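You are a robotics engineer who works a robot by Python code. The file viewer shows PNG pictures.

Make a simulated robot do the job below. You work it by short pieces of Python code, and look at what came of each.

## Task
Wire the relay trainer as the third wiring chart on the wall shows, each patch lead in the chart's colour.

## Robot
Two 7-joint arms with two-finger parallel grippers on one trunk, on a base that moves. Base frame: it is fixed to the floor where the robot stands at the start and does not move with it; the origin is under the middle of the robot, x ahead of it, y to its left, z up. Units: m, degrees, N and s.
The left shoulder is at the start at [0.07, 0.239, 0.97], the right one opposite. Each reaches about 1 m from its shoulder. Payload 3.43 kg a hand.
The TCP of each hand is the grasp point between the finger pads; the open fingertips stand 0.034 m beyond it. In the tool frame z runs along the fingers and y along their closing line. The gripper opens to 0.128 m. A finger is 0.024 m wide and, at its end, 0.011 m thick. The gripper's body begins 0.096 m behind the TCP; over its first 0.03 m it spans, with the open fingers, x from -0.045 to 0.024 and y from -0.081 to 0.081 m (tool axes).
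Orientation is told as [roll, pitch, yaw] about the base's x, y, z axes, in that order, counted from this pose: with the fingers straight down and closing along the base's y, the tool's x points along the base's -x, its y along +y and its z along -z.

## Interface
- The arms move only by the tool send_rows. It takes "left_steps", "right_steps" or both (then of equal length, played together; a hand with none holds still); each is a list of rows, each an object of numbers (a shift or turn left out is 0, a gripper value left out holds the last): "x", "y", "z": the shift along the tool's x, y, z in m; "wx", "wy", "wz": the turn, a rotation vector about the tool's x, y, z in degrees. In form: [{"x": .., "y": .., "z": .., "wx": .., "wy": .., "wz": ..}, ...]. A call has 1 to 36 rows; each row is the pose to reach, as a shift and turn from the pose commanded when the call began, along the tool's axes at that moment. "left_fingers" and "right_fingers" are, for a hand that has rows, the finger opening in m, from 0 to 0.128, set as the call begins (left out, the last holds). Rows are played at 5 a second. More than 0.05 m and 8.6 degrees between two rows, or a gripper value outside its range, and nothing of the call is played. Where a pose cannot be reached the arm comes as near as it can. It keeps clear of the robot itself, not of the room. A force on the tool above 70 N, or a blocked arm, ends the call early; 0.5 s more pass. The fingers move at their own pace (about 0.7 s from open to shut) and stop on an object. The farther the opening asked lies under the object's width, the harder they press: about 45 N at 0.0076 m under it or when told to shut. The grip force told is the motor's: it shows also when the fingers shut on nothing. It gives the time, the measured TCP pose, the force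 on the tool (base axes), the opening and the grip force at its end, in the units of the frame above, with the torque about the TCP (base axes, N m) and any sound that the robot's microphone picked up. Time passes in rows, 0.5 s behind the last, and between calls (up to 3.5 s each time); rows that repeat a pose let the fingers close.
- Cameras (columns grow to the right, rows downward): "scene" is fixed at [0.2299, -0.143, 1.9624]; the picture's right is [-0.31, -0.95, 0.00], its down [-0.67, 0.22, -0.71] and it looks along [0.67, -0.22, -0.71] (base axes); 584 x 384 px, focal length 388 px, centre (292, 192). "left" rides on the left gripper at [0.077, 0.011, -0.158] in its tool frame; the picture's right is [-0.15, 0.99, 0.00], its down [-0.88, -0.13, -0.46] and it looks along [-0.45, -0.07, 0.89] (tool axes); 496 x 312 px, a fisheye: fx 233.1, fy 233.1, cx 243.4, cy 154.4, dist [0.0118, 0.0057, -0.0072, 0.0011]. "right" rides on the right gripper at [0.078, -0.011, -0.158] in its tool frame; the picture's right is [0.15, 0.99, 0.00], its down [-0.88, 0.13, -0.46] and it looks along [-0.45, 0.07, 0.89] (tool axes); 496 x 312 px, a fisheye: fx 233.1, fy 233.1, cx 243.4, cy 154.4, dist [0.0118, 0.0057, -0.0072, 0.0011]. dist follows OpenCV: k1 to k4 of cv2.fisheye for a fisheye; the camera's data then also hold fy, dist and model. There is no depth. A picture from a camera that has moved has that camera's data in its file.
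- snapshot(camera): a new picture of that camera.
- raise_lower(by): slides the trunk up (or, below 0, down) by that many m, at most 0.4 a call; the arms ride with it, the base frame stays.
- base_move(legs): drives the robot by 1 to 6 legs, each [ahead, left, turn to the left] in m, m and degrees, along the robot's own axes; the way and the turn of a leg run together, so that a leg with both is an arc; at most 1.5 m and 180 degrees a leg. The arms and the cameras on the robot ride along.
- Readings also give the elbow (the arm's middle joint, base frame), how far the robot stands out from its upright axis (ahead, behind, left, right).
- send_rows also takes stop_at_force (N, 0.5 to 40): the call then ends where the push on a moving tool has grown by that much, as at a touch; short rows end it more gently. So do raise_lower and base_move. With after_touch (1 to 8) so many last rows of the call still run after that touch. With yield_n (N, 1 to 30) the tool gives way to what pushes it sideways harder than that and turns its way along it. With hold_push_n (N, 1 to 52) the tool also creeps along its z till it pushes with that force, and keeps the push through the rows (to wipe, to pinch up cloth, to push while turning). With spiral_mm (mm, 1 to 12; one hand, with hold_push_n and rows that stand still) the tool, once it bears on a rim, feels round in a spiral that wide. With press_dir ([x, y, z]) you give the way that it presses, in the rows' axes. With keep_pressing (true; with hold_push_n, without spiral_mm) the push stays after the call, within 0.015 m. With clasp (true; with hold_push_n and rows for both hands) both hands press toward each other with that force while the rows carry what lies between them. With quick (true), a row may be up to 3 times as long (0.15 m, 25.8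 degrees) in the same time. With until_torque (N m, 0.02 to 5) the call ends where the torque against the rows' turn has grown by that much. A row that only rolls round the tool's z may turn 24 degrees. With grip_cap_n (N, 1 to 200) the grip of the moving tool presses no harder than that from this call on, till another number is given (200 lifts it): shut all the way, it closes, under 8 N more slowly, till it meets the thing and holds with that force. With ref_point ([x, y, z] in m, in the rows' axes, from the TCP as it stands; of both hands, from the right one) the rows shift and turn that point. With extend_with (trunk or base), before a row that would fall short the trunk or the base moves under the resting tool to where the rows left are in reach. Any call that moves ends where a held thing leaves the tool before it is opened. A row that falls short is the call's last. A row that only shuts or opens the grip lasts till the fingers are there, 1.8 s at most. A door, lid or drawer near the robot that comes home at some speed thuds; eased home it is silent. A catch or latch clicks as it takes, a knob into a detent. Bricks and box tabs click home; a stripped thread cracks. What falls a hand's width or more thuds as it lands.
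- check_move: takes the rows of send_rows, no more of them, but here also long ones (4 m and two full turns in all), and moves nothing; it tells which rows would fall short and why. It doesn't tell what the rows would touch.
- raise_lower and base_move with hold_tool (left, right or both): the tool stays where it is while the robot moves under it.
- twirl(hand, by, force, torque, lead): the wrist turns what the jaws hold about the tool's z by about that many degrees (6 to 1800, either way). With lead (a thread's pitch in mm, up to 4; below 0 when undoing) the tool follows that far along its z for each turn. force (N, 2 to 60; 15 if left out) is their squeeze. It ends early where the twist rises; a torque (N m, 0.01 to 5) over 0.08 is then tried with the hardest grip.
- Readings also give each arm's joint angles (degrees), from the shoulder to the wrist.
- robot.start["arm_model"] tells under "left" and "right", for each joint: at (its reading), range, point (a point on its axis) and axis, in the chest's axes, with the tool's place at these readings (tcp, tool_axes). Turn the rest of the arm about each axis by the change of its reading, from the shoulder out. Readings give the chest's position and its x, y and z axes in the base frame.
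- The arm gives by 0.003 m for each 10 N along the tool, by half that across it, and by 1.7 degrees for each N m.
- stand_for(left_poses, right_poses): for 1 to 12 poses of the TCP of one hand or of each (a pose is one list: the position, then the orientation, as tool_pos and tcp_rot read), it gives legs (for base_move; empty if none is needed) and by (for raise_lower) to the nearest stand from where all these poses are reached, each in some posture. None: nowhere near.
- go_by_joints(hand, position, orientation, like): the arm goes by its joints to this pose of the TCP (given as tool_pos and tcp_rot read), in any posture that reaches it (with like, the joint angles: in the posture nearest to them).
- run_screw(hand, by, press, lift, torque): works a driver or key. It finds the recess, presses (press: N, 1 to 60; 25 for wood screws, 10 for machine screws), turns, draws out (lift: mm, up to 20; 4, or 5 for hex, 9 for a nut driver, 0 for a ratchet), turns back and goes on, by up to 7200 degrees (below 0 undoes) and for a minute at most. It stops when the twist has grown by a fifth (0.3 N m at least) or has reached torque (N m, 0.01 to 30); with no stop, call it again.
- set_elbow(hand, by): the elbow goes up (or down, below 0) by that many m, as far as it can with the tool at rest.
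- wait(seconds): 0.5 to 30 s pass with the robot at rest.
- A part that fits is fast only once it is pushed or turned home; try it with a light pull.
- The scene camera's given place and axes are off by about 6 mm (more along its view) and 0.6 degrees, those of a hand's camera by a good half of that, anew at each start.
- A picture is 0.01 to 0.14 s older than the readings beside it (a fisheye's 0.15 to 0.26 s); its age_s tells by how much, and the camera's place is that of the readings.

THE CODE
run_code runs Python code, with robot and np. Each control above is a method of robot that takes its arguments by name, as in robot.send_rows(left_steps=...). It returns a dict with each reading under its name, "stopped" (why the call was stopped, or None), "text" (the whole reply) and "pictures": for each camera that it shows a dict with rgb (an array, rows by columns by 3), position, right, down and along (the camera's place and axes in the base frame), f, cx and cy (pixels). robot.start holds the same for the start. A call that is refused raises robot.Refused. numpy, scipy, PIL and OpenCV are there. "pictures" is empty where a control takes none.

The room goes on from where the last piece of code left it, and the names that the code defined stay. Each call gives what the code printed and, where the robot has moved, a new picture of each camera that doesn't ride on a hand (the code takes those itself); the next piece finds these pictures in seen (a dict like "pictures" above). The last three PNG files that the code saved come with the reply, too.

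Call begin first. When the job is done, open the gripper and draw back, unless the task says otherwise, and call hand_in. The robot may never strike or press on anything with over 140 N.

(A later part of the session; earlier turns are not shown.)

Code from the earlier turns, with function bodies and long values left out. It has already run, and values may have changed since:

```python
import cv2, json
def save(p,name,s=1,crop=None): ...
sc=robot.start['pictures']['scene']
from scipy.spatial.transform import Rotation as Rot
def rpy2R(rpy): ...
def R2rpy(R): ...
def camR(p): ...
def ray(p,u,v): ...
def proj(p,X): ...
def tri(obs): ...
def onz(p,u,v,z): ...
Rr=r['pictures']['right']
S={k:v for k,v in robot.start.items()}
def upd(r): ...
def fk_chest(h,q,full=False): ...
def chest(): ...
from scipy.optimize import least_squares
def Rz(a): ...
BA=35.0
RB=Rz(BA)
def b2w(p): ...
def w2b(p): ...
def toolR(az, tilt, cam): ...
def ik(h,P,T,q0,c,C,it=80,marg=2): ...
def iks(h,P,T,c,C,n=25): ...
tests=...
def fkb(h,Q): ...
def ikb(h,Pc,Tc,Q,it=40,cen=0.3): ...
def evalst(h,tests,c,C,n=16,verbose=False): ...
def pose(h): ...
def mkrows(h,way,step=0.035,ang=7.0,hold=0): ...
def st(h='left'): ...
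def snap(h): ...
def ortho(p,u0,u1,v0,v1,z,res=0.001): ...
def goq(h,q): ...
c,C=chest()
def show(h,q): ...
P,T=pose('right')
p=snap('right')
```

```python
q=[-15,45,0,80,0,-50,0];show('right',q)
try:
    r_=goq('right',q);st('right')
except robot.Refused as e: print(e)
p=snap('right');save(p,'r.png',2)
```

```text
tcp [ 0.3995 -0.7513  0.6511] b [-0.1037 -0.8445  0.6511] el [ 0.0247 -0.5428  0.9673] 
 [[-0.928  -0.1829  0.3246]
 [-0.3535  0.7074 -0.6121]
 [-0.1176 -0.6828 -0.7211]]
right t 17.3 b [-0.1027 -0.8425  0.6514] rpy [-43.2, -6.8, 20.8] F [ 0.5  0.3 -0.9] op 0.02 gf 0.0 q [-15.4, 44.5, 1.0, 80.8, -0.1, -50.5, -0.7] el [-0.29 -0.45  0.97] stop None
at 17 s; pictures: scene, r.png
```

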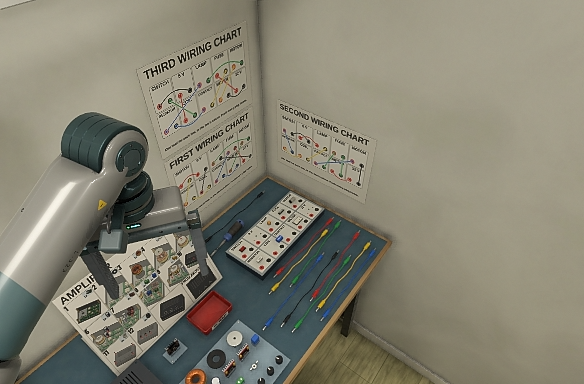

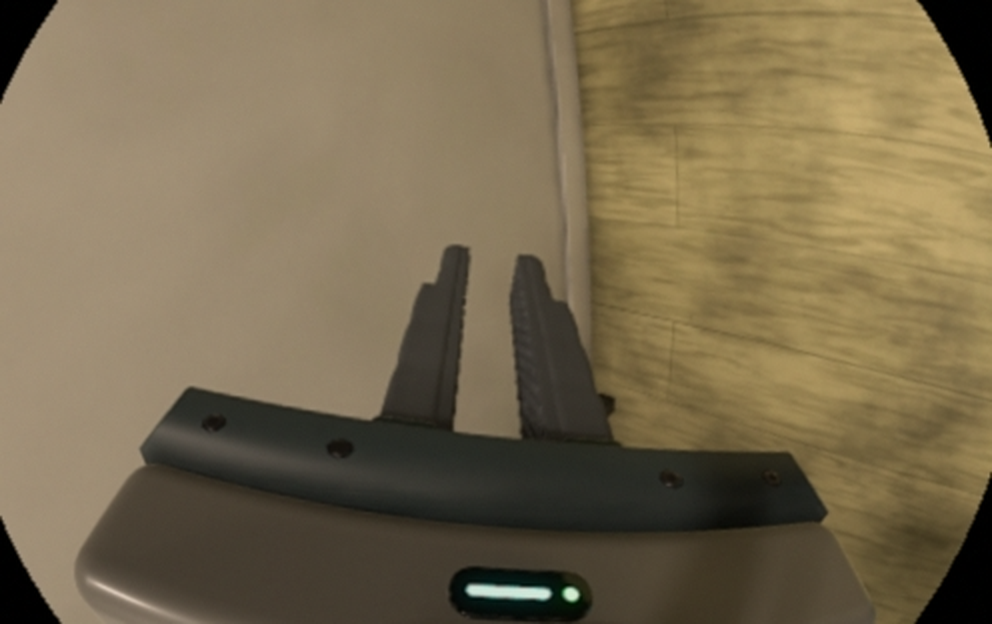

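```python
q=[-30,13,0,80,0,-45,0];show('right',q)
try:
    r_=goq('right',q);st('right');print(S['stands out'])
except robot.Refused as e: print(e)
p=snap('right');save(ortho(p,-1.2,0.8,-1.4,0.6,0,0.003),'r.png')
# where is the chart: on the back wall u~0.955
def onu(p,u,v,U):
    o,d=ray(p,u,v);o=w2b(o);d=w2b(d);return o+d*(U-o[0])/d[0]
for uv in[(410,205),(738,62),(758,315),(490,475),(535,622),(157,905)]: print(onu(sc,uv[0]/3,uv[1]/3,0.955))
s2=seen['scene']
print(w2b(onz(s2,222/1,277/1,0.825)))
```

```text
tcp [ 0.1507 -0.4013  0.4227] b [-0.1067 -0.4152  0.4227] el [-0.1107 -0.3376  0.8927] 
 [[-0.9888 -0.1125  0.0981]
 [-0.1291  0.9744 -0.1839]
 [-0.0749 -0.1945 -0.9781]]
right t 20.2 b [-0.1065 -0.4143  0.4219] rpy [-11.2, -4.2, 7.4] F [-0.6 -0.5 -0.5] op 0.02 gf 0.0 q [-30.3, 13.7, -0.8, 80.4, 0.1, -45.1, 1.1] el [-0.29 -0.22  0.9 ] stop None
[0.685, 0.299, 0.306, 0.45]
[ 0.955  -0.7354  1.4993]
[ 0.955  -1.1404  1.4904]
[ 0.955  -1.1391  1.1903]
[ 0.955  -0.7335  1.2101]
[ 0.955  -0.7338  0.9932]
[ 0.955  -0.286   0.9999]
[ 0.7359 -0.6895  0.825 ]
at 20 s; pictures: scene, r.png
```

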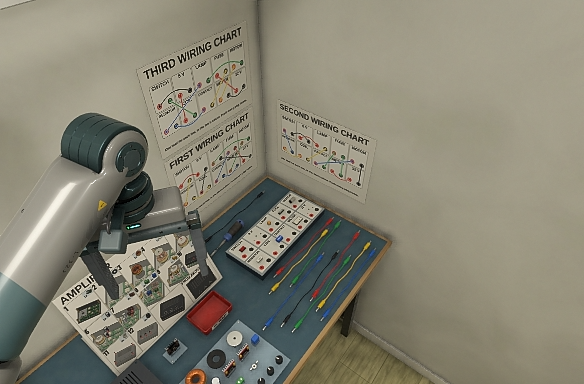

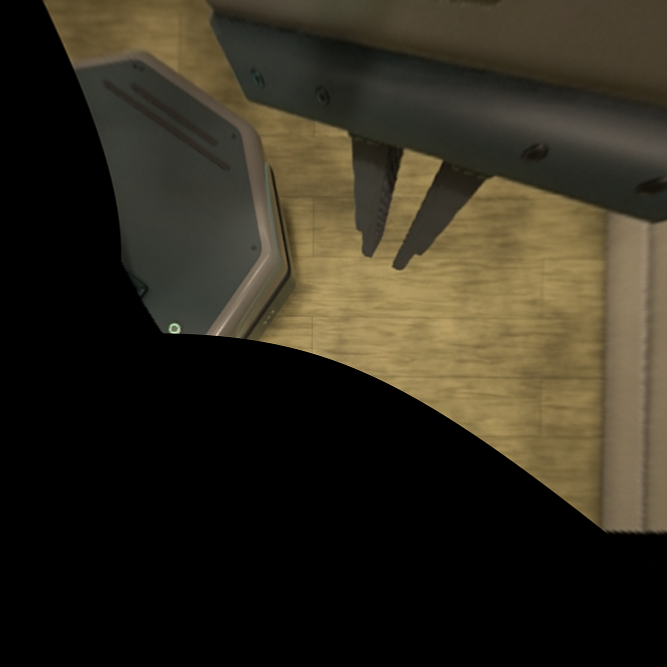

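```python
tests['rear']=([.895,-1.06,.845],toolR(-90,50,'up'))
tests['ins L2']=([.64,-.80,.89],toolR(-30,40,'down'))
tests['ins R']=([.72,-1.13,.89],toolR(-20,40,'down'))
print(list(tests))
for u,v,hd,zc in[(0.0,-.6,-60,1.27),(0.0,-.6,-60,1.33),(-0.04,-.62,-55,1.3),(0.03,-.58,-65,1.33),(-0.04,-.66,-55,1.33)]:
    c=b2w([u,v,zc]);C=Rz(BA+hd);print(u,v,hd,zc,evalst('left',tests,c,C,24))
c=b2w([0,-.6,1.27]);C=Rz(BA-60)
evalst('left',tests,c,C,24,True)
for o in iks('left',b2w([0.52,-0.85,1.12]),toolR(0,0,'down'),c,C,24): print(round(o[0]),o[1].round(),o[2])
```

```text
['Rplug near', 'Rplug far', 'Lplug near', 'Lplug far', 'Lplug back', 'ins L', 'ins R', 'rear', 'ins L2']
0.0 -0.6 -60 1.27 [32 38 22 15 27 14 44 -1 12]
0.0 -0.6 -60 1.33 [40 47 22 17 30 17 45 -1 18]
-0.04 -0.62 -55 1.3 [39 42 20 15 24 22 49 -1 21]
0.03 -0.58 -65 1.33 [38 42 24 18 33 16 35 -1 14]
-0.04 -0.66 -55 1.33 [37 42 21 17 26 22 50 -1 21]
   Rplug near 32 [  68.   37. -108.  112.    7.  -49.  -97.] [ 0.61 -0.71  1.13]
   Rplug far 45 [  68.   50. -101.   93.   30.  -21. -127.] [ 0.65 -0.63  1.15]
   Lplug near 21 [  78.   30. -120.  105.  107.  -94.   44.] [ 0.59 -0.77  1.18]
   Lplug far 15 [  82.   40. -123.   86.  100. -100.   15.] [ 0.63 -0.7   1.21]
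   Lplug back 27 [  70.   62. -107.   98.  116.  -88.   48.] [ 0.66 -0.54  1.18]
   ins L 14 [  81.   62. -118.  130. -145.   96.  -41.] [ 0.67 -0.54  1.22]
   ins R 40 [ 68.  32. -82.  70.  33. -75.  87.] [ 0.59 -0.75  1.13]
   rear -1 [ -66.  139.    7.   58.   65.   40. -125.] [ 0.64 -0.67  1.37]
   ins L2 12 [  69.   74. -105.  132.   19.  -77.  107.] [ 0.66 -0.45  1.21]
20 [ 125.   59. -120.  124.  105.  -82.  119.] [ 0.6533 -0.5416  1.3954]
13 [-34. 134.  29. 124. -65.  61. -69.] [ 0.5985 -0.5589  1.5093]
12 [ 89.  61. -75. 124. -82. 103. -57.] [ 0.6715 -0.5582  1.2768]
7 [-31. 140.  21. 124. -61.  54. -73.] [ 0.5738 -0.5721  1.5411]
6 [  80.   60.  -62.  124.   97. -109.  124.] [ 0.67   -0.5687  1.2427]
5 [ 79.  59. -61. 124. -84. 110. -56.] [ 0.6696 -0.5701  1.2391]
5 [-30. 142.  18. 124. 122. -51. 105.] [ 0.5616 -0.5791  1.5544]
5 [  78.   59.  -60.  124.   96. -110.  124.] [ 0.6693 -0.5712  1.2361]
2 [  75.   58.  -55.  124.   96. -113.  124.] [ 0.6677 -0.576   1.2234]
2 [-29. 145.  15. 124. -56.  48. -78.] [ 0.5483 -0.5874  1.5674]
2 [-64. 119.  72. 124. 103. -87. 120.] [ 0.6617 -0.5429  1.3635]
at 20 s; pictures: none, as the robot has not moved
```

```python
cF=b2w([-0.02,-.55,1.33]);CF=Rz(BA-60)
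evalst('left',tests,cF,CF,24,True)
qh,e=ik('left',b2w([0.5,-0.9,1.2]),toolR(-80,45,'up'),[78,50,-101,93,30,-51,-127],cF,CF);print(qh.round(),e)
P,T,pts,_=fk_chest('left',qh,True)
for f in(0,.33,.66,1):
    c=b2w([-0.02*f,-.55*f,1.33]);C=Rz(-25*f);print(f,w2b(c+C@P),w2b(c+C@pts[3]),w2b(c+C@pts[5]))
```

```text
Rplug near 49 [  56.   33.  -94.   95.   10.  -40. -112.] [ 0.56 -0.66  1.12]
   Rplug far 42 [  66.   40. -104.   74.   35.  -11. -130.] [ 0.6  -0.64  1.18]
   Lplug near 20 [  73.   24. -120.   88.  105.  -95.   34.] [ 0.54 -0.74  1.2 ]
   Lplug far 16 [  75.   31. -121.   65.   99.  -99.    5.] [ 0.58 -0.7   1.21]
   Lplug back 26 [  65.   53. -105.   81.  117.  -89.   41.] [ 0.63 -0.55  1.2 ]
   ins L 22 [  66.   57. -103.  116.   30.  -93.  132.] [ 0.64 -0.52  1.22]
   ins R 41 [ 66.  20. -79.  43.  32. -62.  79.] [ 0.51 -0.76  1.17]
   rear -1 [  65.   27. -130.    2.   19.   51.  -91.] [ 0.54 -0.7   1.14]
   ins L2 25 [ 59.  66. -97. 119.  17. -72. 106.] [ 0.64 -0.45  1.22]
[  97.   69.  -92.  137.   60.  -63. -124.] 4.804873743221407e-05
0 [ 0.6192 -0.0974  1.2   ] [0.5643 0.3747 1.3522] [0.5234 0.0393 1.3669]
0.33 [ 0.5922 -0.3668  1.2   ] [0.6056 0.1084 1.3522] [ 0.517  -0.2178  1.3669]
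0.66 [ 0.5528 -0.6323  1.2   ] [ 0.6343 -0.164   1.3522] [ 0.4998 -0.474   1.3669]
1 [ 0.5 -0.9  1.2] [ 0.6498 -0.4489  1.3522] [ 0.471  -0.7356  1.3669]
at 20 s; pictures: none, as the robot has not moved
```

```python
upd(robot.raise_lower(by=0.06))
qh,e=ik('left',b2w([0.5,-0.92,1.2]),toolR(-80,40,'up'),[85,50,-101,110,30,-51,-127],cF,CF);print(qh.round(),e)
goq('left',qh);st('left')
d=b2w([-0.02,-0.55,0])
print(d)
r_=upd(robot.base_move(legs=[[float(d[0]),float(d[1]),0],[0,0,-25]]));print(r_['text'])
st('left');st('right');print(w2b([*S['robot x, y, heading'][:2],0]))
p=snap('left');save(p,'l.png',2)
```

```text
[ 103.   64.  -96.  132.   66.  -64. -126.] 0.00011195082924536728
left t 28.2 b [ 0.6296 -0.1182  1.1999] rpy [0.2, 39.9, 160.0] F [ 0.3 -0.5  0.4] op 0.128 gf 0.1 q [100.1, 64.7, -92.5, 132.1, 66.7, -65.9, -126.5] el [0.58 0.34 1.37] stop None
[ 0.2991 -0.462   0.    ]
time_s: 32.7
left_tool_pos: [0.9315, -0.4662, 1.1996]
left_tcp_rot: [0.2, 39.9, 135.6]
left_contact_force: [-1.1, 1.0, -0.3]
left_wrist_torque: [0.0, 0.0, 0.01]
left_opening: 0.128
left_finger_force: 0.0
left_joint angles: [100.1, 64.7, -92.5, 132.1, 66.7, -65.9, -126.5]
left_elbow: [0.7991, -0.026, 1.3668]
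right_tool_pos: [0.262, -0.8924, 0.4841]
right_tcp_rot: [-11.4, -4.3, -17.1]
right_contact_force: [0.2, -0.2, 0.1]
right_wrist_torque: [-0.01, 0.03, -0.01]
right_opening: 0.02
right_finger_force: 0.1
right_joint angles: [-30.3, 13.3, -0.1, 80.4, 0.3, -45.1, 0.1]
right_elbow: [0.0511, -0.7255, 0.9534]
trunk travel left (down, up): [-0.81, 0.13]
robot x, y, heading: [0.2923, -0.4667, -24.5]
stands out: [0.636, 0.299, 0.683, 0.45]
chest position: [0.2941, -0.4667, 1.3303]
chest axes: [[0.9096, -0.4154, -0.0013], [0.4154, 0.9096, -0.001], [0.0016, 0.0003, 1.0]]
left t 32.7 b [ 0.4956 -0.9162  1.1996] rpy [0.2, 39.9, 135.6] F [-0.3  1.5 -0.3] op 0.128 gf 0.0 q [100.1, 64.7, -92.5, 132.1, 66.7, -65.9, -126.5] el [ 0.64 -0.48  1.37] stop None
right t 32.7 b [-0.2972 -0.8813  0.4841] rpy [-11.4, -4.3, -17.1] F [ 0.  -0.3  0.1] op 0.02 gf 0.1 q [-30.3, 13.3, -0.1, 80.4, 0.3, -45.1, 0.1] el [-0.37 -0.62  0.95] stop None
[-0.0282 -0.55    0.    ]
at 33 s; pictures: scene, l.png
```

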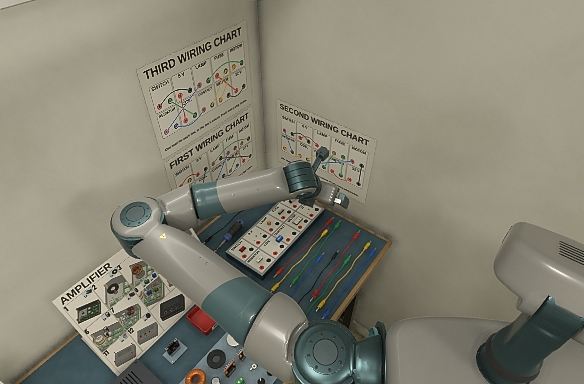

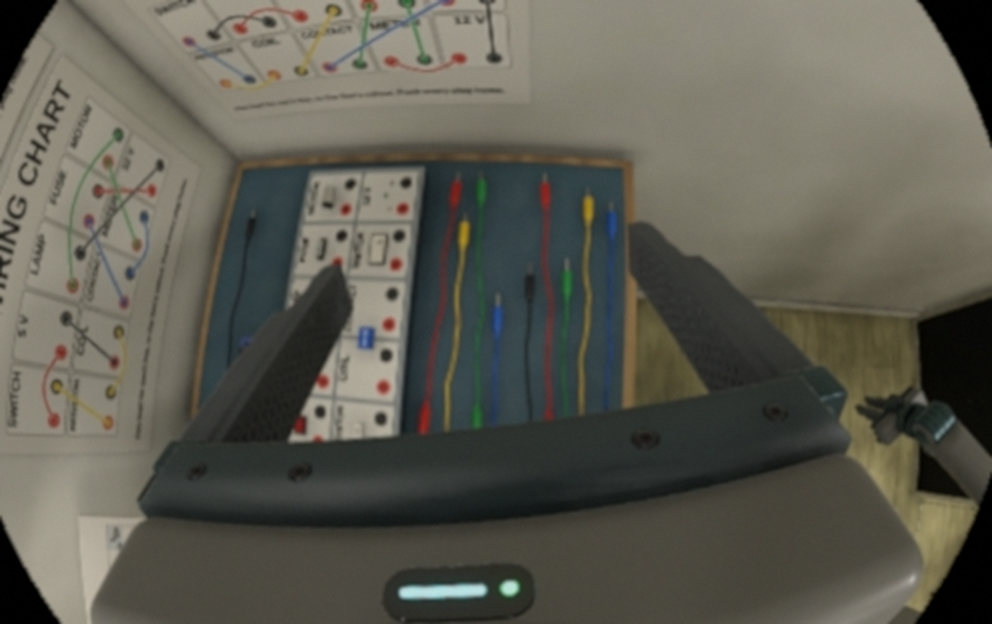

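```python
def chk(h,way,**k):
    rows=mkrows(h,way,**k)
    r=robot.check_move(**{h+'_steps':rows[:36]}); return r
way=[(b2w([0.55,-0.92,1.25]),toolR(-50,30,'up')),(b2w([0.6,-0.92,1.3]),toolR(0,0,'down'))]
c,C=chest()
for o in iks('left',b2w([0.70,-0.94,1.30]),toolR(-10,70,'down'),c,C,24): print(round(o[0]),o[1].round(),o[2])
print()
for o in iks('left',b2w([0.70,-0.94,1.38]),toolR(-10,110,'up'),c,C,24): print(round(o[0]),o[1].round(),o[2])
r_=chk('left',[(b2w([0.68,-0.94,1.38]),toolR(-15,110,'up'))]);print(r_)
```

```text
18 [ 50.  -5.   8. 110. -48. -90.   9.] [ 0.3636 -0.8019  1.0796]
18 [ 122.   42. -128.  110. -137.   97.  -64.] [ 0.5951 -0.6032  1.4927]
17 [ 50.  -6.   9. 110. -49. -89.   8.] [ 0.3555 -0.8069  1.0812]
10 [ 52. -13.  16. 110. -53. -82.   2.] [ 0.3138 -0.832   1.0952]
8 [  51.   16.  -12.  110.  -33. -107.   29.] [ 0.4811 -0.725   1.0919]
8 [ -58.  137.   53.  110. -138.   98.  -65.] [ 0.5976 -0.6022  1.4873]
5 [ 53. -18.  22. 110. -56. -76.  -2.] [ 0.2837 -0.8493  1.1112]
3 [ -50.  144.   40.  110. -132.   90.  -57.] [ 0.5678 -0.615   1.5385]
2 [ 54. -21.  24. 110. -57. -74.  -3.] [ 0.2721 -0.8558  1.1189]
2 [ 132.   34. -145.  110. -130.   87.  -55.] [ 0.5554 -0.6211  1.5548]
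2 [-49. 145.  37. 110.  49. -88. 124.] [ 0.5603 -0.6186  1.5487]
2 [ -49.  145.   37.  110. -131.   88.  -56.] [ 0.5603 -0.6186  1.5486]
2 [-49. 145.  37. 110.  49. -88. 124.] [ 0.5603 -0.6186  1.5487]

33 [  45.   27.  -25.  111.  -53.  -79. -134.] [ 0.5205 -0.6502  1.0763]
33 [  43.   21.  -18.  111.  -55.  -74. -138.] [ 0.4909 -0.6675  1.0551]
9 [  75.   48.  -74.  111.  -31. -106. -105.] [ 0.6238 -0.5974  1.258 ]
4 [  43.  -15.   18.  111.  -60.  -34. -168.] [ 0.2824 -0.8005  1.0452]
2 [  43.  -17.   20.  111.  -59.  -32. -170.] [ 0.2728 -0.807   1.0505]
{'stopped': None, 'text': 'every row is in reach', 'every row is in reach': '', 'pictures': {}}
at 33 s; pictures: scene
```

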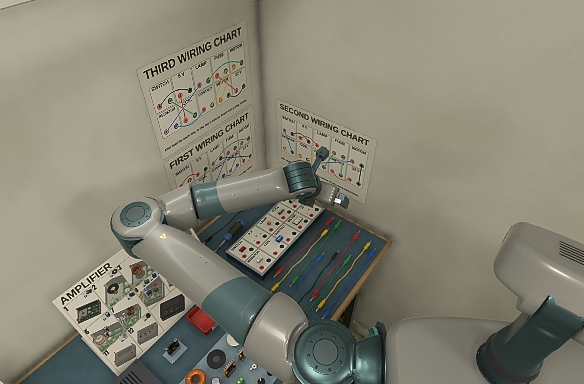

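```python
def mv(h,way,fingers=None,step=0.035,ang=7.0,hold=0,**kw):
    way=list(way)
    rows=mkrows(h,way,step,ang,hold)
    if len(rows)>36:
        raise ValueError('too many rows %d'%len(rows))
    a={h+'_steps':rows}
    if fingers is not None:a[h+'_fingers']=float(fingers)
    r=upd(robot.send_rows(**a,**kw))
    return r
def orthou(p,U,v0,v1,z0,z1,res):
    zs=np.arange(z1,z0,-res);vs=np.arange(v1,v0,-res)
    V,Z=np.meshgrid(vs,zs);X=np.stack([np.full_like(V,U),V,Z],-1)@RB.T
    uv=proj(p,X).astype(np.float32)
    return cv2.remap(p['rgb'],uv[...,0],uv[...,1],cv2.INTER_CUBIC)
r_=mv('left',[(b2w([0.76,-0.93,1.33]),toolR(-15,105,'up'))]);st();print(r_['pictures'].keys())
p=snap('left');save(p,'l.png',2)
save(orthou(p,0.955,-1.17,-0.70,1.17,1.52,0.0004),'a.png')
```

```text
left t 36.1 b [ 0.7606 -0.932   1.3313] rpy [-179.3, 75.0, 20.6] F [ 0.3 -0.3 -0.7] op 0.128 gf 0.0 q [87.5, 55.3, -95.8, 108.3, -18.0, -99.4, -85.3] el [ 0.64 -0.55  1.31] stop None
dict_keys([])
at 36 s; pictures: scene, l.png, a.png
```

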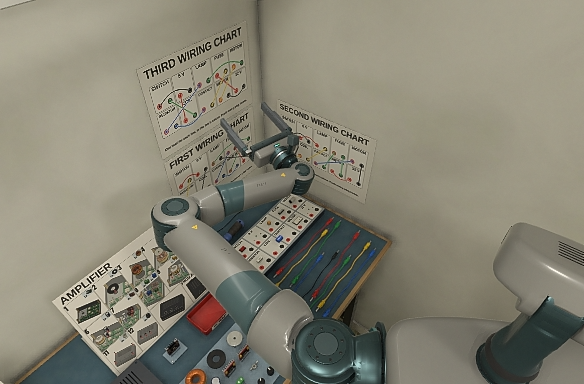

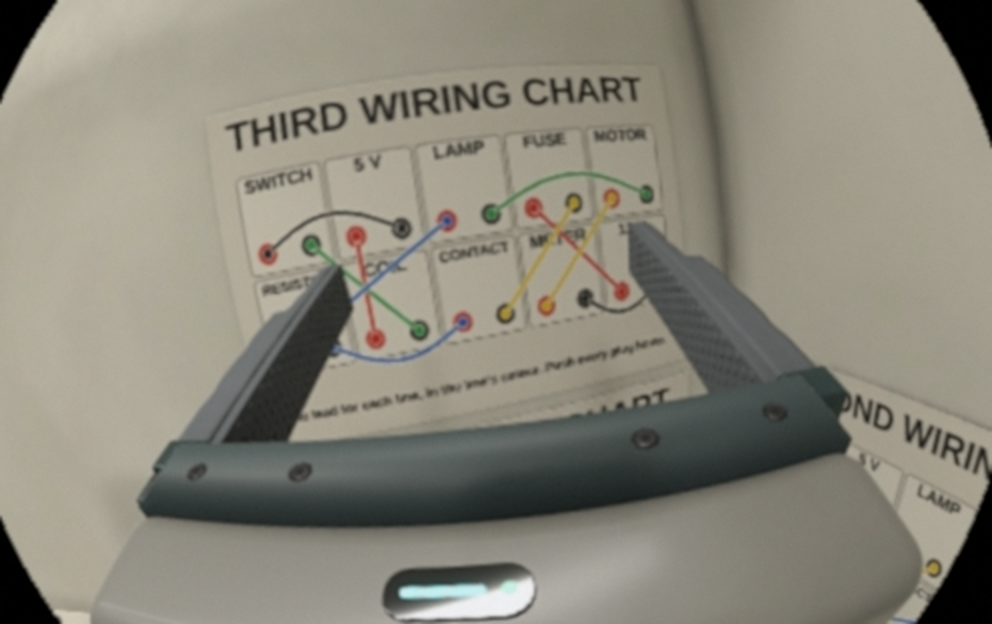

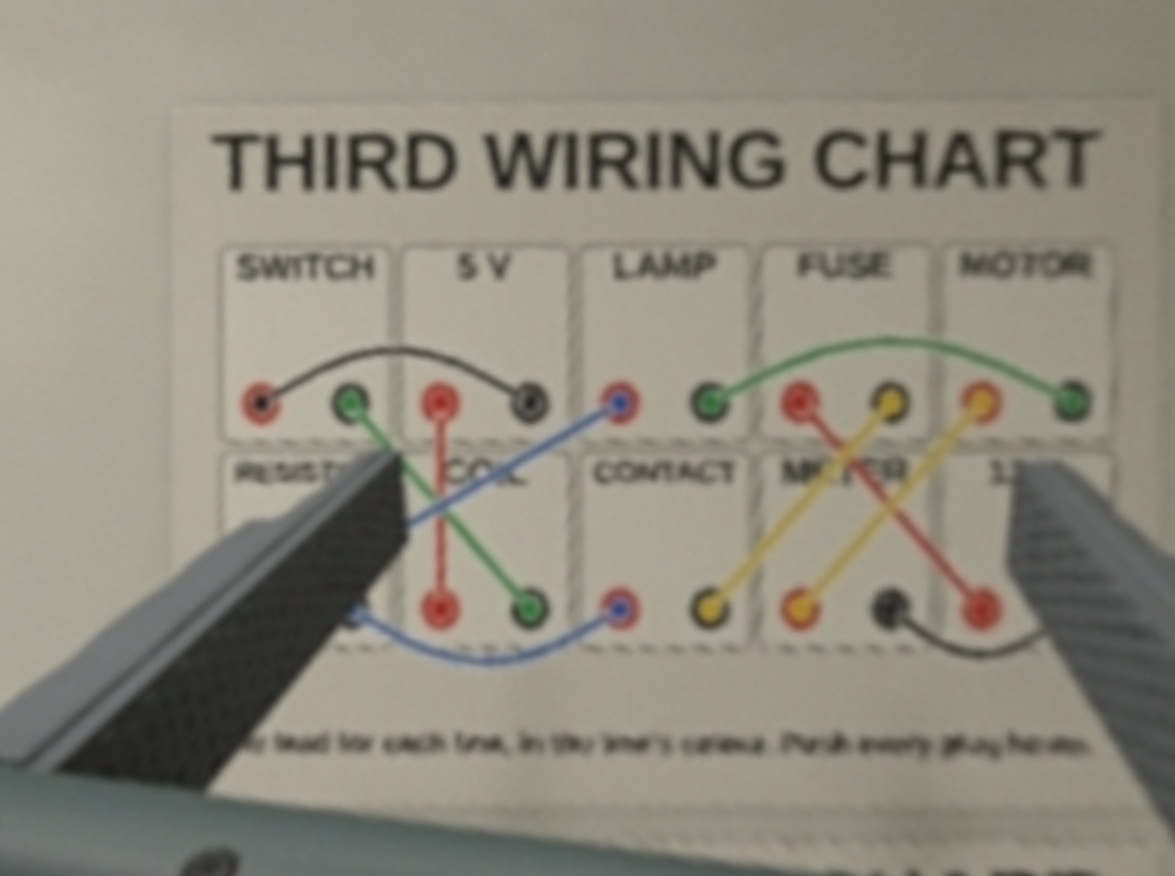

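```python
views=[]
def view(h='left'):
    p=snap(h);P,T=pose(h);p['P']=P;p['T']=T;p['q']=S[h+'_joint angles'];return p
mv('left',[(b2w([0.66,-0.95,1.2]),toolR(-45,60,'up')),(b2w([0.68,-0.98,1.0]),toolR(-80,30,'up'))],fingers=0.0,hold=2);st()
views.append(view());save(views[-1],'a.png',2)
mv('left',[(b2w([0.66,-0.90,0.98]),toolR(-45,30,'up'))],hold=2);st()
views.append(view());save(views[-1],'b.png',2)
mv('left',[(b2w([0.52,-0.9,0.96]),toolR(-90,40,'up'))],hold=2);st()
views.append(view());save(views[-1],'c.png',2)
```

```text
left t 40.1 b [ 0.6786 -0.9809  0.9998] rpy [0.5, 30.1, 135.0] F [0.3 0.1 0. ] op 0.0 gf 34.7 q [86.0, 56.8, -103.2, 89.3, 79.2, -44.2, -162.9] el [ 0.64 -0.54  1.3 ] stop None
left t 41.8 b [ 0.6585 -0.8985  0.9782] rpy [-0.1, 30.2, 170.0] F [-0.1  1.2  0. ] op 0.0 gf 34.6 q [81.6, 61.8, -101.9, 108.3, 49.1, -62.0, -105.0] el [ 0.64 -0.5   1.29] stop None
left t 44.7 b [ 0.5209 -0.9005  0.9605] rpy [-0.5, 39.7, 124.7] F [-0.3  0.6 -1. ] op 0.0 gf 35.1 q [76.8, 66.0, -107.0, 120.4, 37.8, -36.6, -131.0] el [ 0.64 -0.46  1.28] stop None
at 45 s; pictures: scene, a.png, b.png, c.png
```

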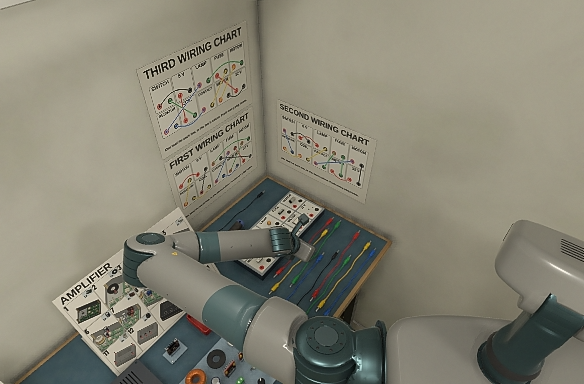

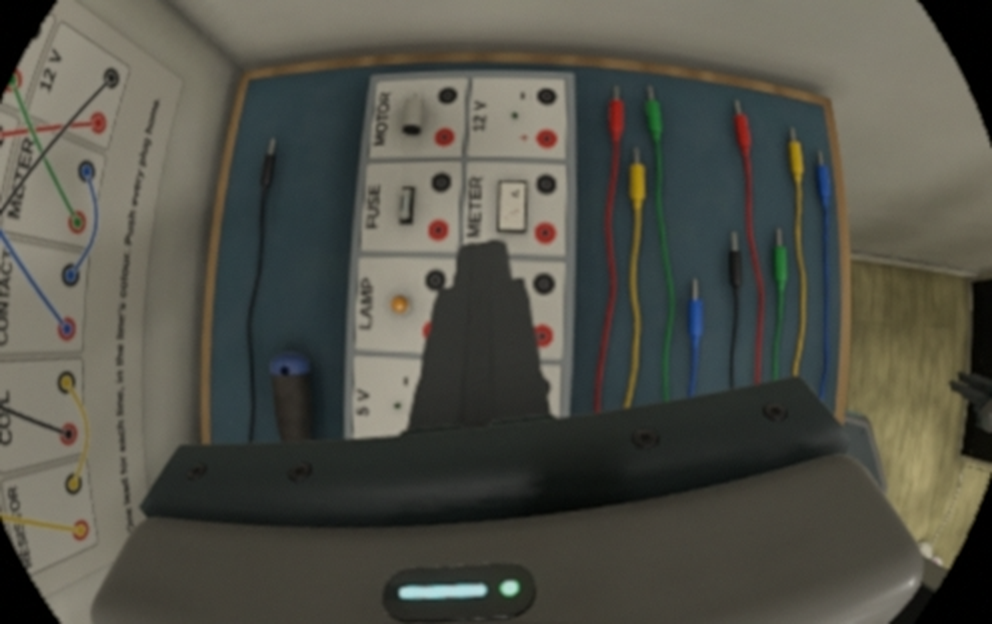

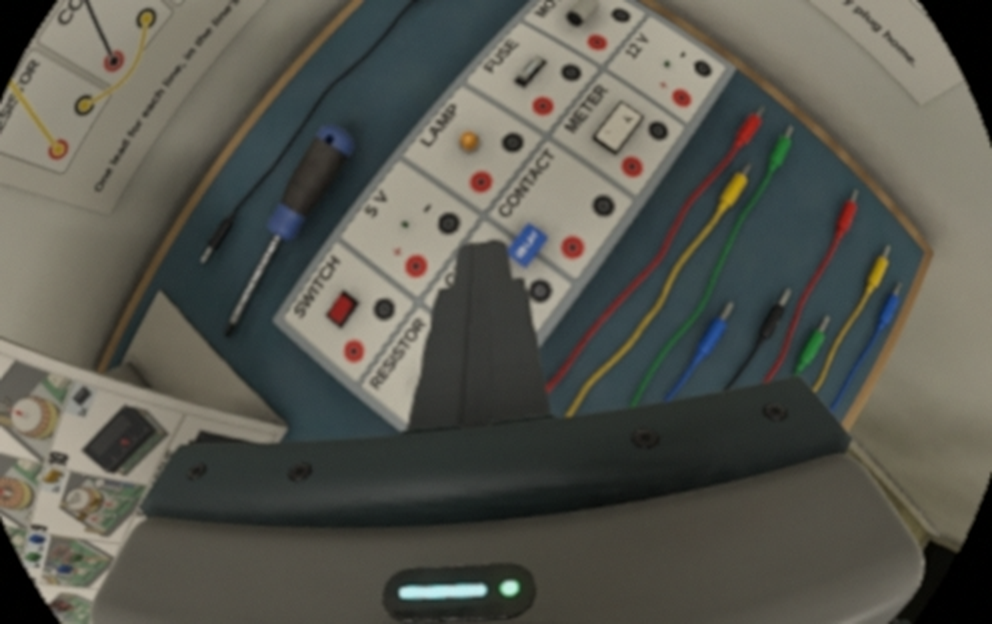

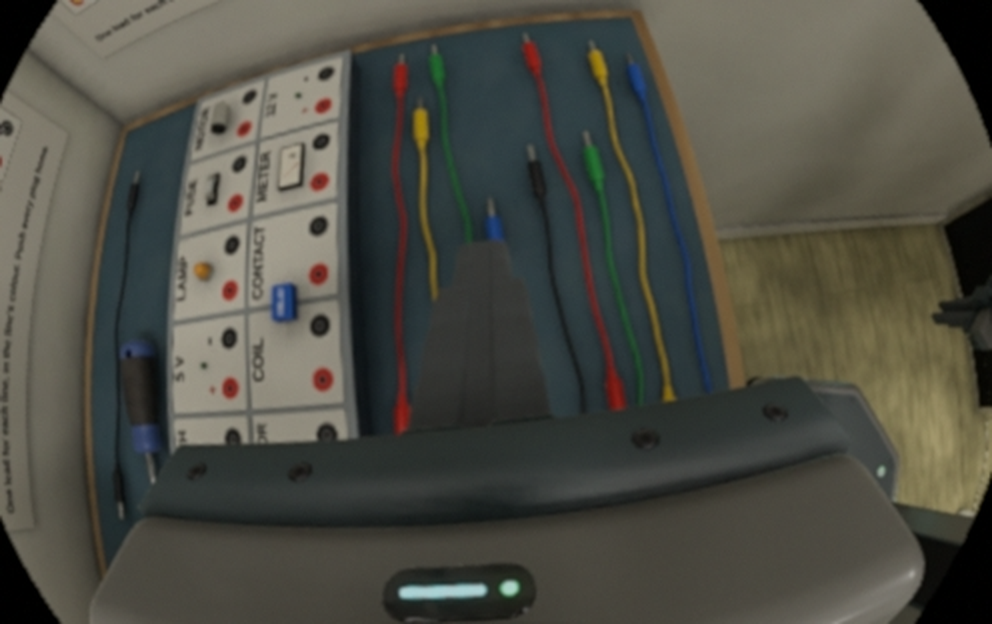

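```python
def flipq(q):
    q=np.array(q,float);q[4]+=-180 if q[4]>0 else 180;q[5]*=-1;q[6]+=-180 if q[6]>0 else 180;return q
def goP(h,P,T,like):
    return upd(robot.go_by_joints(hand=h,position=[float(x) for x in P],orientation=[float(x) for x in R2rpy(T)],like=[float(x) for x in like]))
mv('left',[(b2w([0.54,-0.94,1.08]),toolR(-90,30,'up'))]);st()
goP('left',*pose('left'),flipq(S['left_joint angles']));st()
mv('left',[(b2w([0.60,-0.96,1.0]),toolR(30,0,'down'))],hold=2);st()
views.append(view());save(views[-1],'a.png',2)
print(chk('left',[(b2w([0.66,-0.97,0.95]),toolR(0,35,'down'))])['text'])
```

```text
left t 46.2 b [ 0.5392 -0.9419  1.0776] rpy [0.4, 30.0, 125.4] F [-0.1 -0.5 -0.2] op 0.0 gf 34.5 q [100.2, 60.6, -110.4, 115.7, 74.6, -50.5, -149.1] el [ 0.64 -0.51  1.36] stop None
left t 51.7 b [ 0.5397 -0.9431  1.078 ] rpy [0.5, 29.9, 125.3] F [ 0.5 -0.3 -0.5] op 0.0 gf 34.8 q [95.8, 61.1, -105.1, 115.5, -106.1, 52.8, 29.8] el [ 0.64 -0.51  1.35] stop None
left t 54.4 b [ 0.6001 -0.957   0.9998] rpy [-0.3, 0.1, 65.1] F [ 0.2 -0.1 -0.3] op 0.0 gf 34.7 q [94.3, 43.7, -111.7, 84.8, -85.2, 71.4, -50.6] el [ 0.62 -0.64  1.34] stop None
every row is in reach
at 54 s; pictures: scene, a.png
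```

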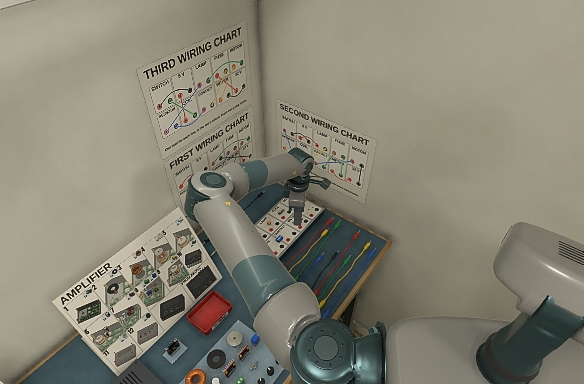

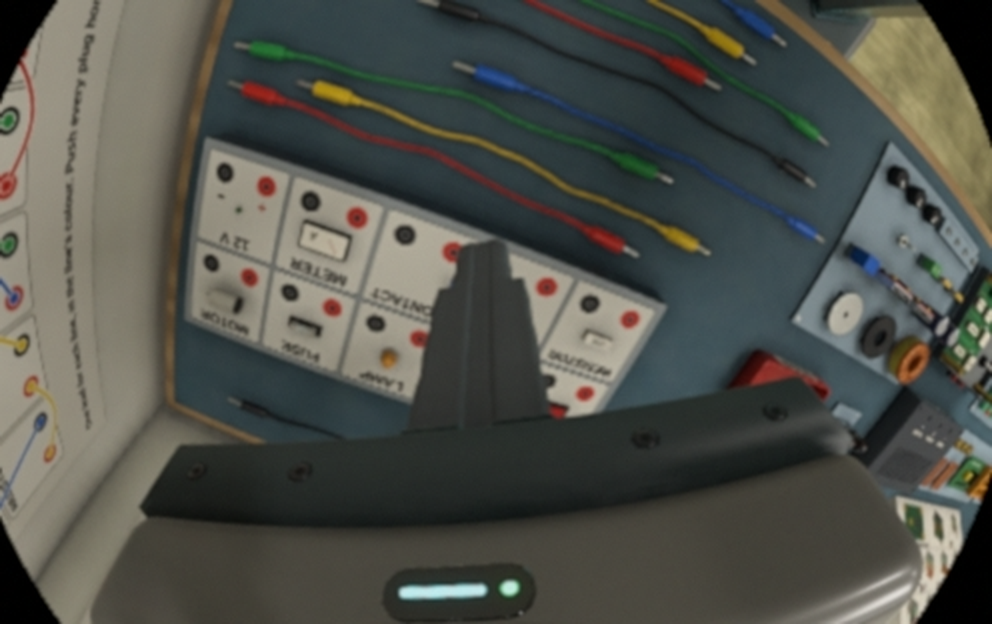

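```python
for n,(b,az,t) in zip('abc',[([0.68,-0.98,0.94],0,35),([0.70,-1.06,0.94],-25,30),([0.68,-0.86,0.94],-10,30)]):
    w=[(b2w(b),toolR(az,t,'down'))]
    tx=chk('left',w)['text']
    if 'every row' not in tx: print(tx);continue
    mv('left',w,hold=2);st()
    views.append(view());save(views[-1],n+'.png',2)
```

```text
left t 56.6 b [ 0.6801 -0.9809  0.9408] rpy [0.4, -35.0, 34.9] F [ 0.2  0.5 -0.7] op 0.0 gf 34.3 q [91.1, 33.4, -125.3, 81.7, -119.0, 70.8, -58.0] el [ 0.59 -0.7   1.32] stop None
left t 58.0 b [ 0.7008 -1.0612  0.9406] rpy [-0.1, -29.9, 10.3] F [-0.5  0.6  0.7] op 0.0 gf 34.7 q [89.4, 31.3, -122.3, 68.5, -113.0, 53.4, -91.2] el [ 0.58 -0.71  1.31] stop None
left t 59.9 b [ 0.6799 -0.8587  0.9407] rpy [-0.3, -30.2, 24.7] F [ 0.7  0.5 -0.2] op 0.0 gf 34.8 q [92.6, 53.9, -124.0, 104.6, -129.4, 68.4, -64.0] el [ 0.64 -0.56  1.32] stop None
at 60 s; pictures: scene, a.png, b.png, c.png
```

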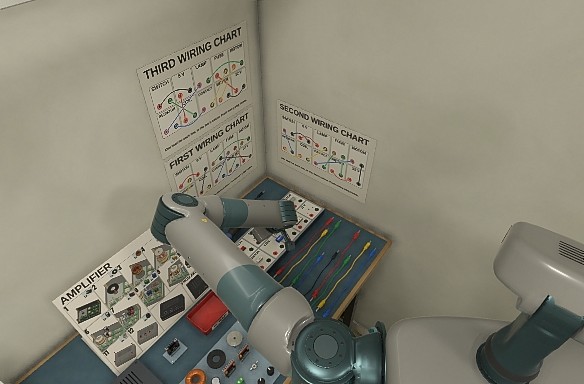

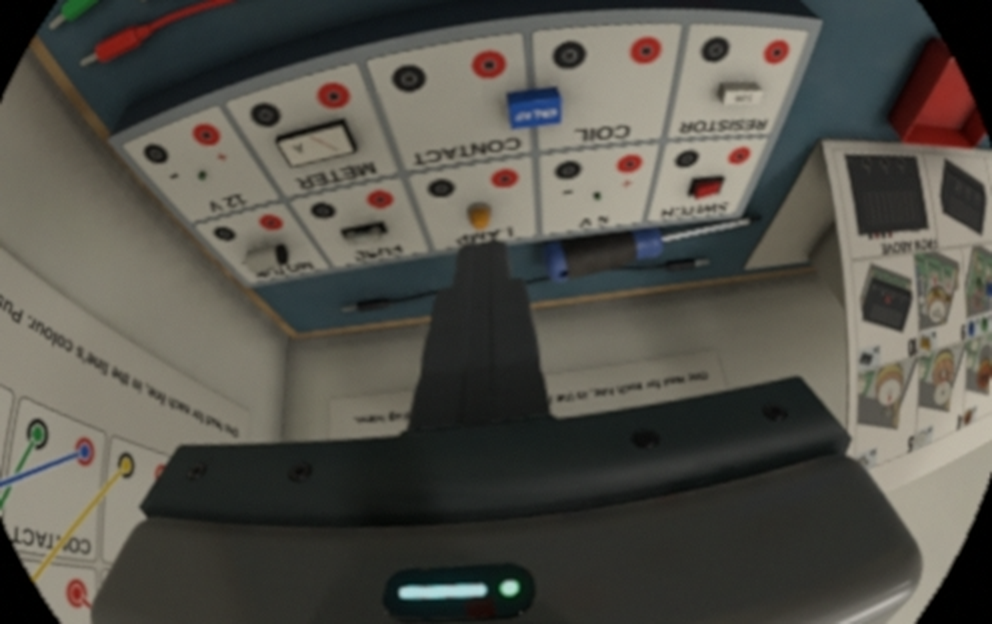

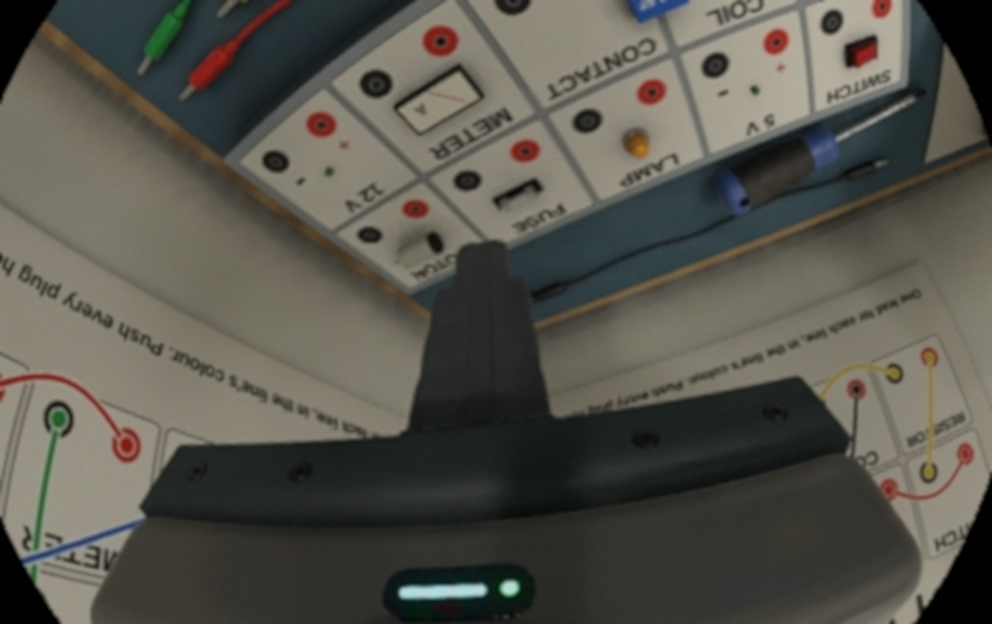

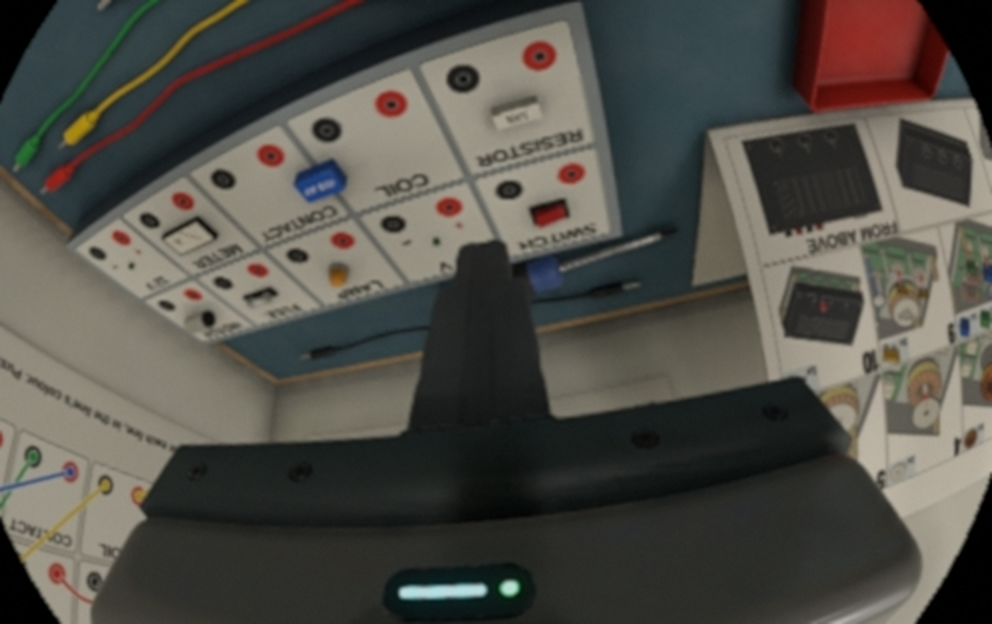

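```python
V=views
for n,ob in {'B9':[(0,546,96),(1,703,68),(2,325,73),(3,225,172),(4,155,152),(5,274,161)],'T9':[(0,447,95),(1,621,15),(2,249,96),(3,211,263),(4,224,233),(5,369,234)],
 'T0':[(1,353,351),(3,585,393),(4,739,155),(6,571,173)],'B0':[(3,630,318),(4,776,51),(6,539,55)]}.items():
    X,e=tri([(V[i],u/2-.25,v/2-.25) for i,u,v in ob]);print(n,w2b(X),np.array(e))
for p in V:
    print(p['T'].T@(p['position']-p['P']),Rot.from_matrix(p['T'].T@camR(p)).as_rotvec(degrees=True))
```

```text
B9 [ 0.6483 -1.1596  0.8312] [0.0006 0.0019 0.0037 0.0012 0.0005 0.0041]
T9 [ 0.7298 -1.1598  0.8307] [0.0007 0.0017 0.0034 0.0004 0.0005 0.0041]
T0 [ 0.7292 -0.8116  0.8285] [0.0005 0.0006 0.002  0.0024]
B0 [ 0.6466 -0.8121  0.8299] [0.001  0.002  0.0022]
[ 0.0756  0.0133 -0.1575] [-20.0058 -23.3898  96.2673]
[ 0.0776  0.0128 -0.1577] [-20.0564 -23.2846  96.4028]
[ 0.0754  0.0122 -0.1582] [-19.9658 -23.2129  96.2397]
[ 0.0782  0.0116 -0.1586] [-20.0469 -23.2682  96.3381]
[ 0.0772  0.0123 -0.1593] [-20.0212 -23.3111  96.4154]
[ 0.0793  0.011  -0.1579] [-20.1176 -23.2676  96.3421]
[ 0.0803  0.0137 -0.1582] [-19.9716 -23.2427  96.3476]
at 60 s; pictures: none, as the robot has not moved
```

```python
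SOCK={}
for i in range(10):
    SOCK['T%d'%i]=np.array([0.7295,-0.8118-i*0.0387,0.830]);SOCK['B%d'%i]=np.array([0.6475,-0.8118-i*0.0387,0.830])
# finger/body mask of the left camera for closed fingers
def maskimg(op=0.0):
    m=np.zeros((312,496),np.uint8)
    cv2.fillPoly(m,[np.array([(0,312),(60,255),(85,218),(200,212),(215,140),(226,115),(256,115),(268,138),(280,204),(402,185),(430,215),(470,280),(496,312)],np.int32)],1)
    return m
MK=maskimg()
def findsock(p,X,rad=0.0135,res=0.0003,mask=MK):
    X=X.copy()
    for it in range(4):
        g=np.arange(-rad,rad+1e-9,res);Vv,U=np.meshgrid(g,g)
        Pw=np.stack([X[0]+U,X[1]+Vv,np.full_like(U,X[2])],-1)@RB.T
        uv=proj(p,Pw).astype(np.float32)
        if uv[...,0].min()<3 or uv[...,0].max()>492 or uv[...,1].min()<1 or uv[...,1].max()>310: return None
        if np.hypot(uv[...,0]-243,uv[...,1]-154).max()>245: return None
        rr=np.hypot(U,Vv)
        if cv2.remap(mask,uv[...,0],uv[...,1],cv2.INTER_NEAREST)[rr<0.011].any(): return None
        im=cv2.remap(p['rgb'],uv[...,0],uv[...,1],cv2.INTER_CUBIC).astype(float)[...,1]
        bg=np.median(im[(rr>0.0095)&(rr<0.012)]);fg=np.percentile(im[rr<0.006],30)
        if bg-fg<30: return None
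        w=np.clip(((bg-im)/(bg-fg)-0.3)/0.4,0,1)
        bw=(w>0.5).astype(np.uint8)
        from scipy.ndimage import binary_fill_holes,binary_erosion,binary_dilation,label
        lab,n=label(binary_fill_holes(bw));k=np.bincount(lab[(rr<0.005)&(lab>0)],minlength=2).argmax();bw=lab==k
        w=np.where(binary_erosion(bw,iterations=4),1,w)*binary_dilation(bw,iterations=4)
        X[0]+=(w*U).sum()/w.sum();X[1]+=(w*Vv).sum()/w.sum()
    return X,np.sqrt(w.sum()/np.pi)*res
OBS=[]
for i,p in enumerate(V):
    o={}
    for n,X in SOCK.items():
        f=findsock(p,X)
        if f is not None and 0.006<f[1]<0.0085: o[n]=proj(p,b2w(f[0]))
        if f is not None and i in(0,4): print(i,n,(f[0]-X)[:2],round(f[1],4))
    OBS.append(o);print(i,len(o))
```

```text
0 B6 [ 0.0003 -0.0001] 0.0078
0 T7 [-0.0004  0.0004] 0.0078
0 B7 [0.0004 0.0001] 0.0078
0 T8 [-0.0002  0.0005] 0.0077
0 B8 [0.0006 0.0003] 0.0078
0 T9 [-0.0001  0.0009] 0.0078
0 B9 [0.0008 0.0005] 0.0078
0 7
1 14
2 16
3 13
4 T0 [0.0011 0.0011] 0.0077
4 B0 [0.0017 0.0013] 0.0079
4 T1 [0.0013 0.001 ] 0.0078
4 B1 [0.0018 0.0012] 0.008
4 T2 [0.0014 0.0009] 0.0078
4 B2 [0.0018 0.0011] 0.008
4 T3 [0.0014 0.0008] 0.0079
4 B3 [0.0019 0.0009] 0.008
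4 T4 [0.0015 0.0006] 0.0079
4 B4 [0.002  0.0007] 0.008
4 T5 [0.0017 0.0004] 0.008
4 B5 [0.0021 0.0005] 0.008
4 T6 [0.0019 0.0002] 0.0079
4 B6 [0.0022 0.0002] 0.008
4 T7 [0.0018 0.0001] 0.0079
4 B7 [0.0023 0.    ] 0.008
4 T8 [ 0.0021 -0.0002] 0.0078
4 B8 [ 0.0023 -0.0003] 0.0079
4 T9 [ 0.0021 -0.0004] 0.0078
4 B9 [ 0.0023 -0.0006] 0.0079
4 20
5 12
6 20
at 60 s; pictures: none, as the robot has not moved
```

```python
def grid(g):
    u0,v0,z,du,dv,yaw=g;R=Rz(yaw);out={}
    for i in range(10):
        out['B%d'%i]=np.array([u0,v0,z])+R@[0,-i*dv,0];out['T%d'%i]=np.array([u0,v0,z])+R@[du,-i*dv,0]
    return out
def withpose(p,pos,R):
    q=dict(p);q['position']=pos;q['right'],q['down'],q['along']=R.T;return q
cpos0=np.array([0.077,0.011,-0.158]);cR0=Rot.from_rotvec(np.mean([Rot.from_matrix(p['T'].T@camR(p)).as_rotvec() for p in V],0)).as_matrix()
def toolfrom(p,src):
    if src=='tcp': return p['P'],p['T']
    if src=='cam':
        T=camR(p)@cR0.T;return p['position']-T@cpos0,T
    if src=='fk':
        c,C=chest();P,T=fk_chest('left',p['q']);return c+C@P,C@T
def fit(src,V,OBS,per=False):
    TP=[toolfrom(p,src) for p in V]
    def res(x):
        G=grid(x[:6]);r=[]
        for i,(p,o) in enumerate(zip(V,OBS)):
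            P,T=TP[i];d=x[12+3*i:15+3*i] if per else 0
            q=withpose(p,P+T@(cpos0+x[6:9])+d,T@cR0@Rot.from_rotvec(x[9:12],degrees=True).as_matrix())
            r+=list((proj(q,np.array([b2w(G[n]) for n in o]))-np.array(list(o.values()))).ravel())
        return np.r_[r,x[6:9]/0.003*0.2,x[9:12]/0.4*0.2,x[12:]/0.001*0.2]
    x0=np.r_[0.6475,-0.8118,0.83,0.082,0.0387,0,np.zeros(6+(3*len(V) if per else 0))]
    s=least_squares(res,x0,x_scale=np.r_[[.001]*5,.1,[.001]*3,[.1]*3,[.001]*(len(x0)-12)])
    print(src,per,'rms',np.sqrt(np.mean(s.fun**2)).round(3),s.x[:12]); 
    if per: print((s.x[12:].reshape(-1,3)*1000).round(1).tolist())
    return s.x
for src in('tcp','cam','fk'):
    for per in(False,True): fit(src,V,OBS,per)
for i in range(3):
    r_=robot.wait(seconds=0.5);p=snap('left');print(r_['left_tool_pos'],r_['left_tcp_rot'],p['position'],r_['left_joint angles'],r_['chest position'])
```

```text
tcp False rms 0.367 [ 0.6457 -0.8123  0.8378  0.0799  0.0381  0.2832 -0.0024  0.0024 -0.0046  0.2488  0.0904 -0.072 ]
tcp True rms 0.159 [ 0.6461 -0.8132  0.8367  0.08    0.038   0.2641 -0.0006  0.0014 -0.0028 -0.1035  0.223   0.0004]
[[-0.1, 0.7, -0.6], [0.6, -0.2, 0.4], [-0.5, 0.2, -0.6], [0.0, -1.3, 0.0], [-0.1, -0.2, 0.4], [0.0, 1.1, -0.0], [0.0, -0.3, 0.5]]
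cam False rms 0.828 [ 0.6456 -0.811   0.8348  0.0802  0.0385  0.3341 -0.0028  0.0016 -0.0035  0.2606  0.0584 -0.2314]
cam True rms 0.144 [ 0.6457 -0.8131  0.8337  0.0802  0.0381  0.3491 -0.0007 -0.0003 -0.0007 -0.1259  0.3121 -0.0775]
[[0.8, 0.4, 0.3], [-0.7, 0.5, 0.1], [-0.9, -0.4, 0.1], [-0.3, -1.0, -0.6], [-0.8, -0.7, -1.5], [0.3, 2.0, 0.3], [1.6, -0.8, 1.3]]
fk False rms 0.713 [ 0.6475 -0.8112  0.837   0.0802  0.0383  0.219  -0.0049 -0.0004 -0.004   0.7083  0.2435  0.2159]
fk True rms 0.162 [ 0.6489 -0.811   0.8349  0.0806  0.0383  0.0671 -0.0008  0.0002 -0.0012 -0.1088  0.2325  0.2686]
[[0.4, -0.7, -1.4], [0.8, -0.1, -1.9], [-1.2, 1.7, 2.6], [-0.2, -1.3, -1.6], [0.6, -1.6, 2.3], [-0.5, 1.0, 0.3], [0.1, 1.1, -0.3]]
[1.0491, -0.313, 0.9407] [-0.2, -30.2, 24.7] [ 0.9078 -0.3623  1.0371] [92.6, 53.9, -124.0, 104.6, -129.3, 68.5, -64.0] [0.2945, -0.4656, 1.3297]
[1.0492, -0.3132, 0.9408] [-0.2, -30.2, 24.7] [ 0.9079 -0.3624  1.0372] [92.6, 53.9, -124.0, 104.6, -129.3, 68.5, -64.0] [0.2945, -0.4656, 1.3297]
[1.0492, -0.3132, 0.9407] [-0.2, -30.2, 24.7] [ 0.9079 -0.3624  1.0371] [92.6, 53.9, -124.0, 104.6, -129.3, 68.5, -64.0] [0.2945, -0.4656, 1.3297]
at 61 s; pictures: scene
```

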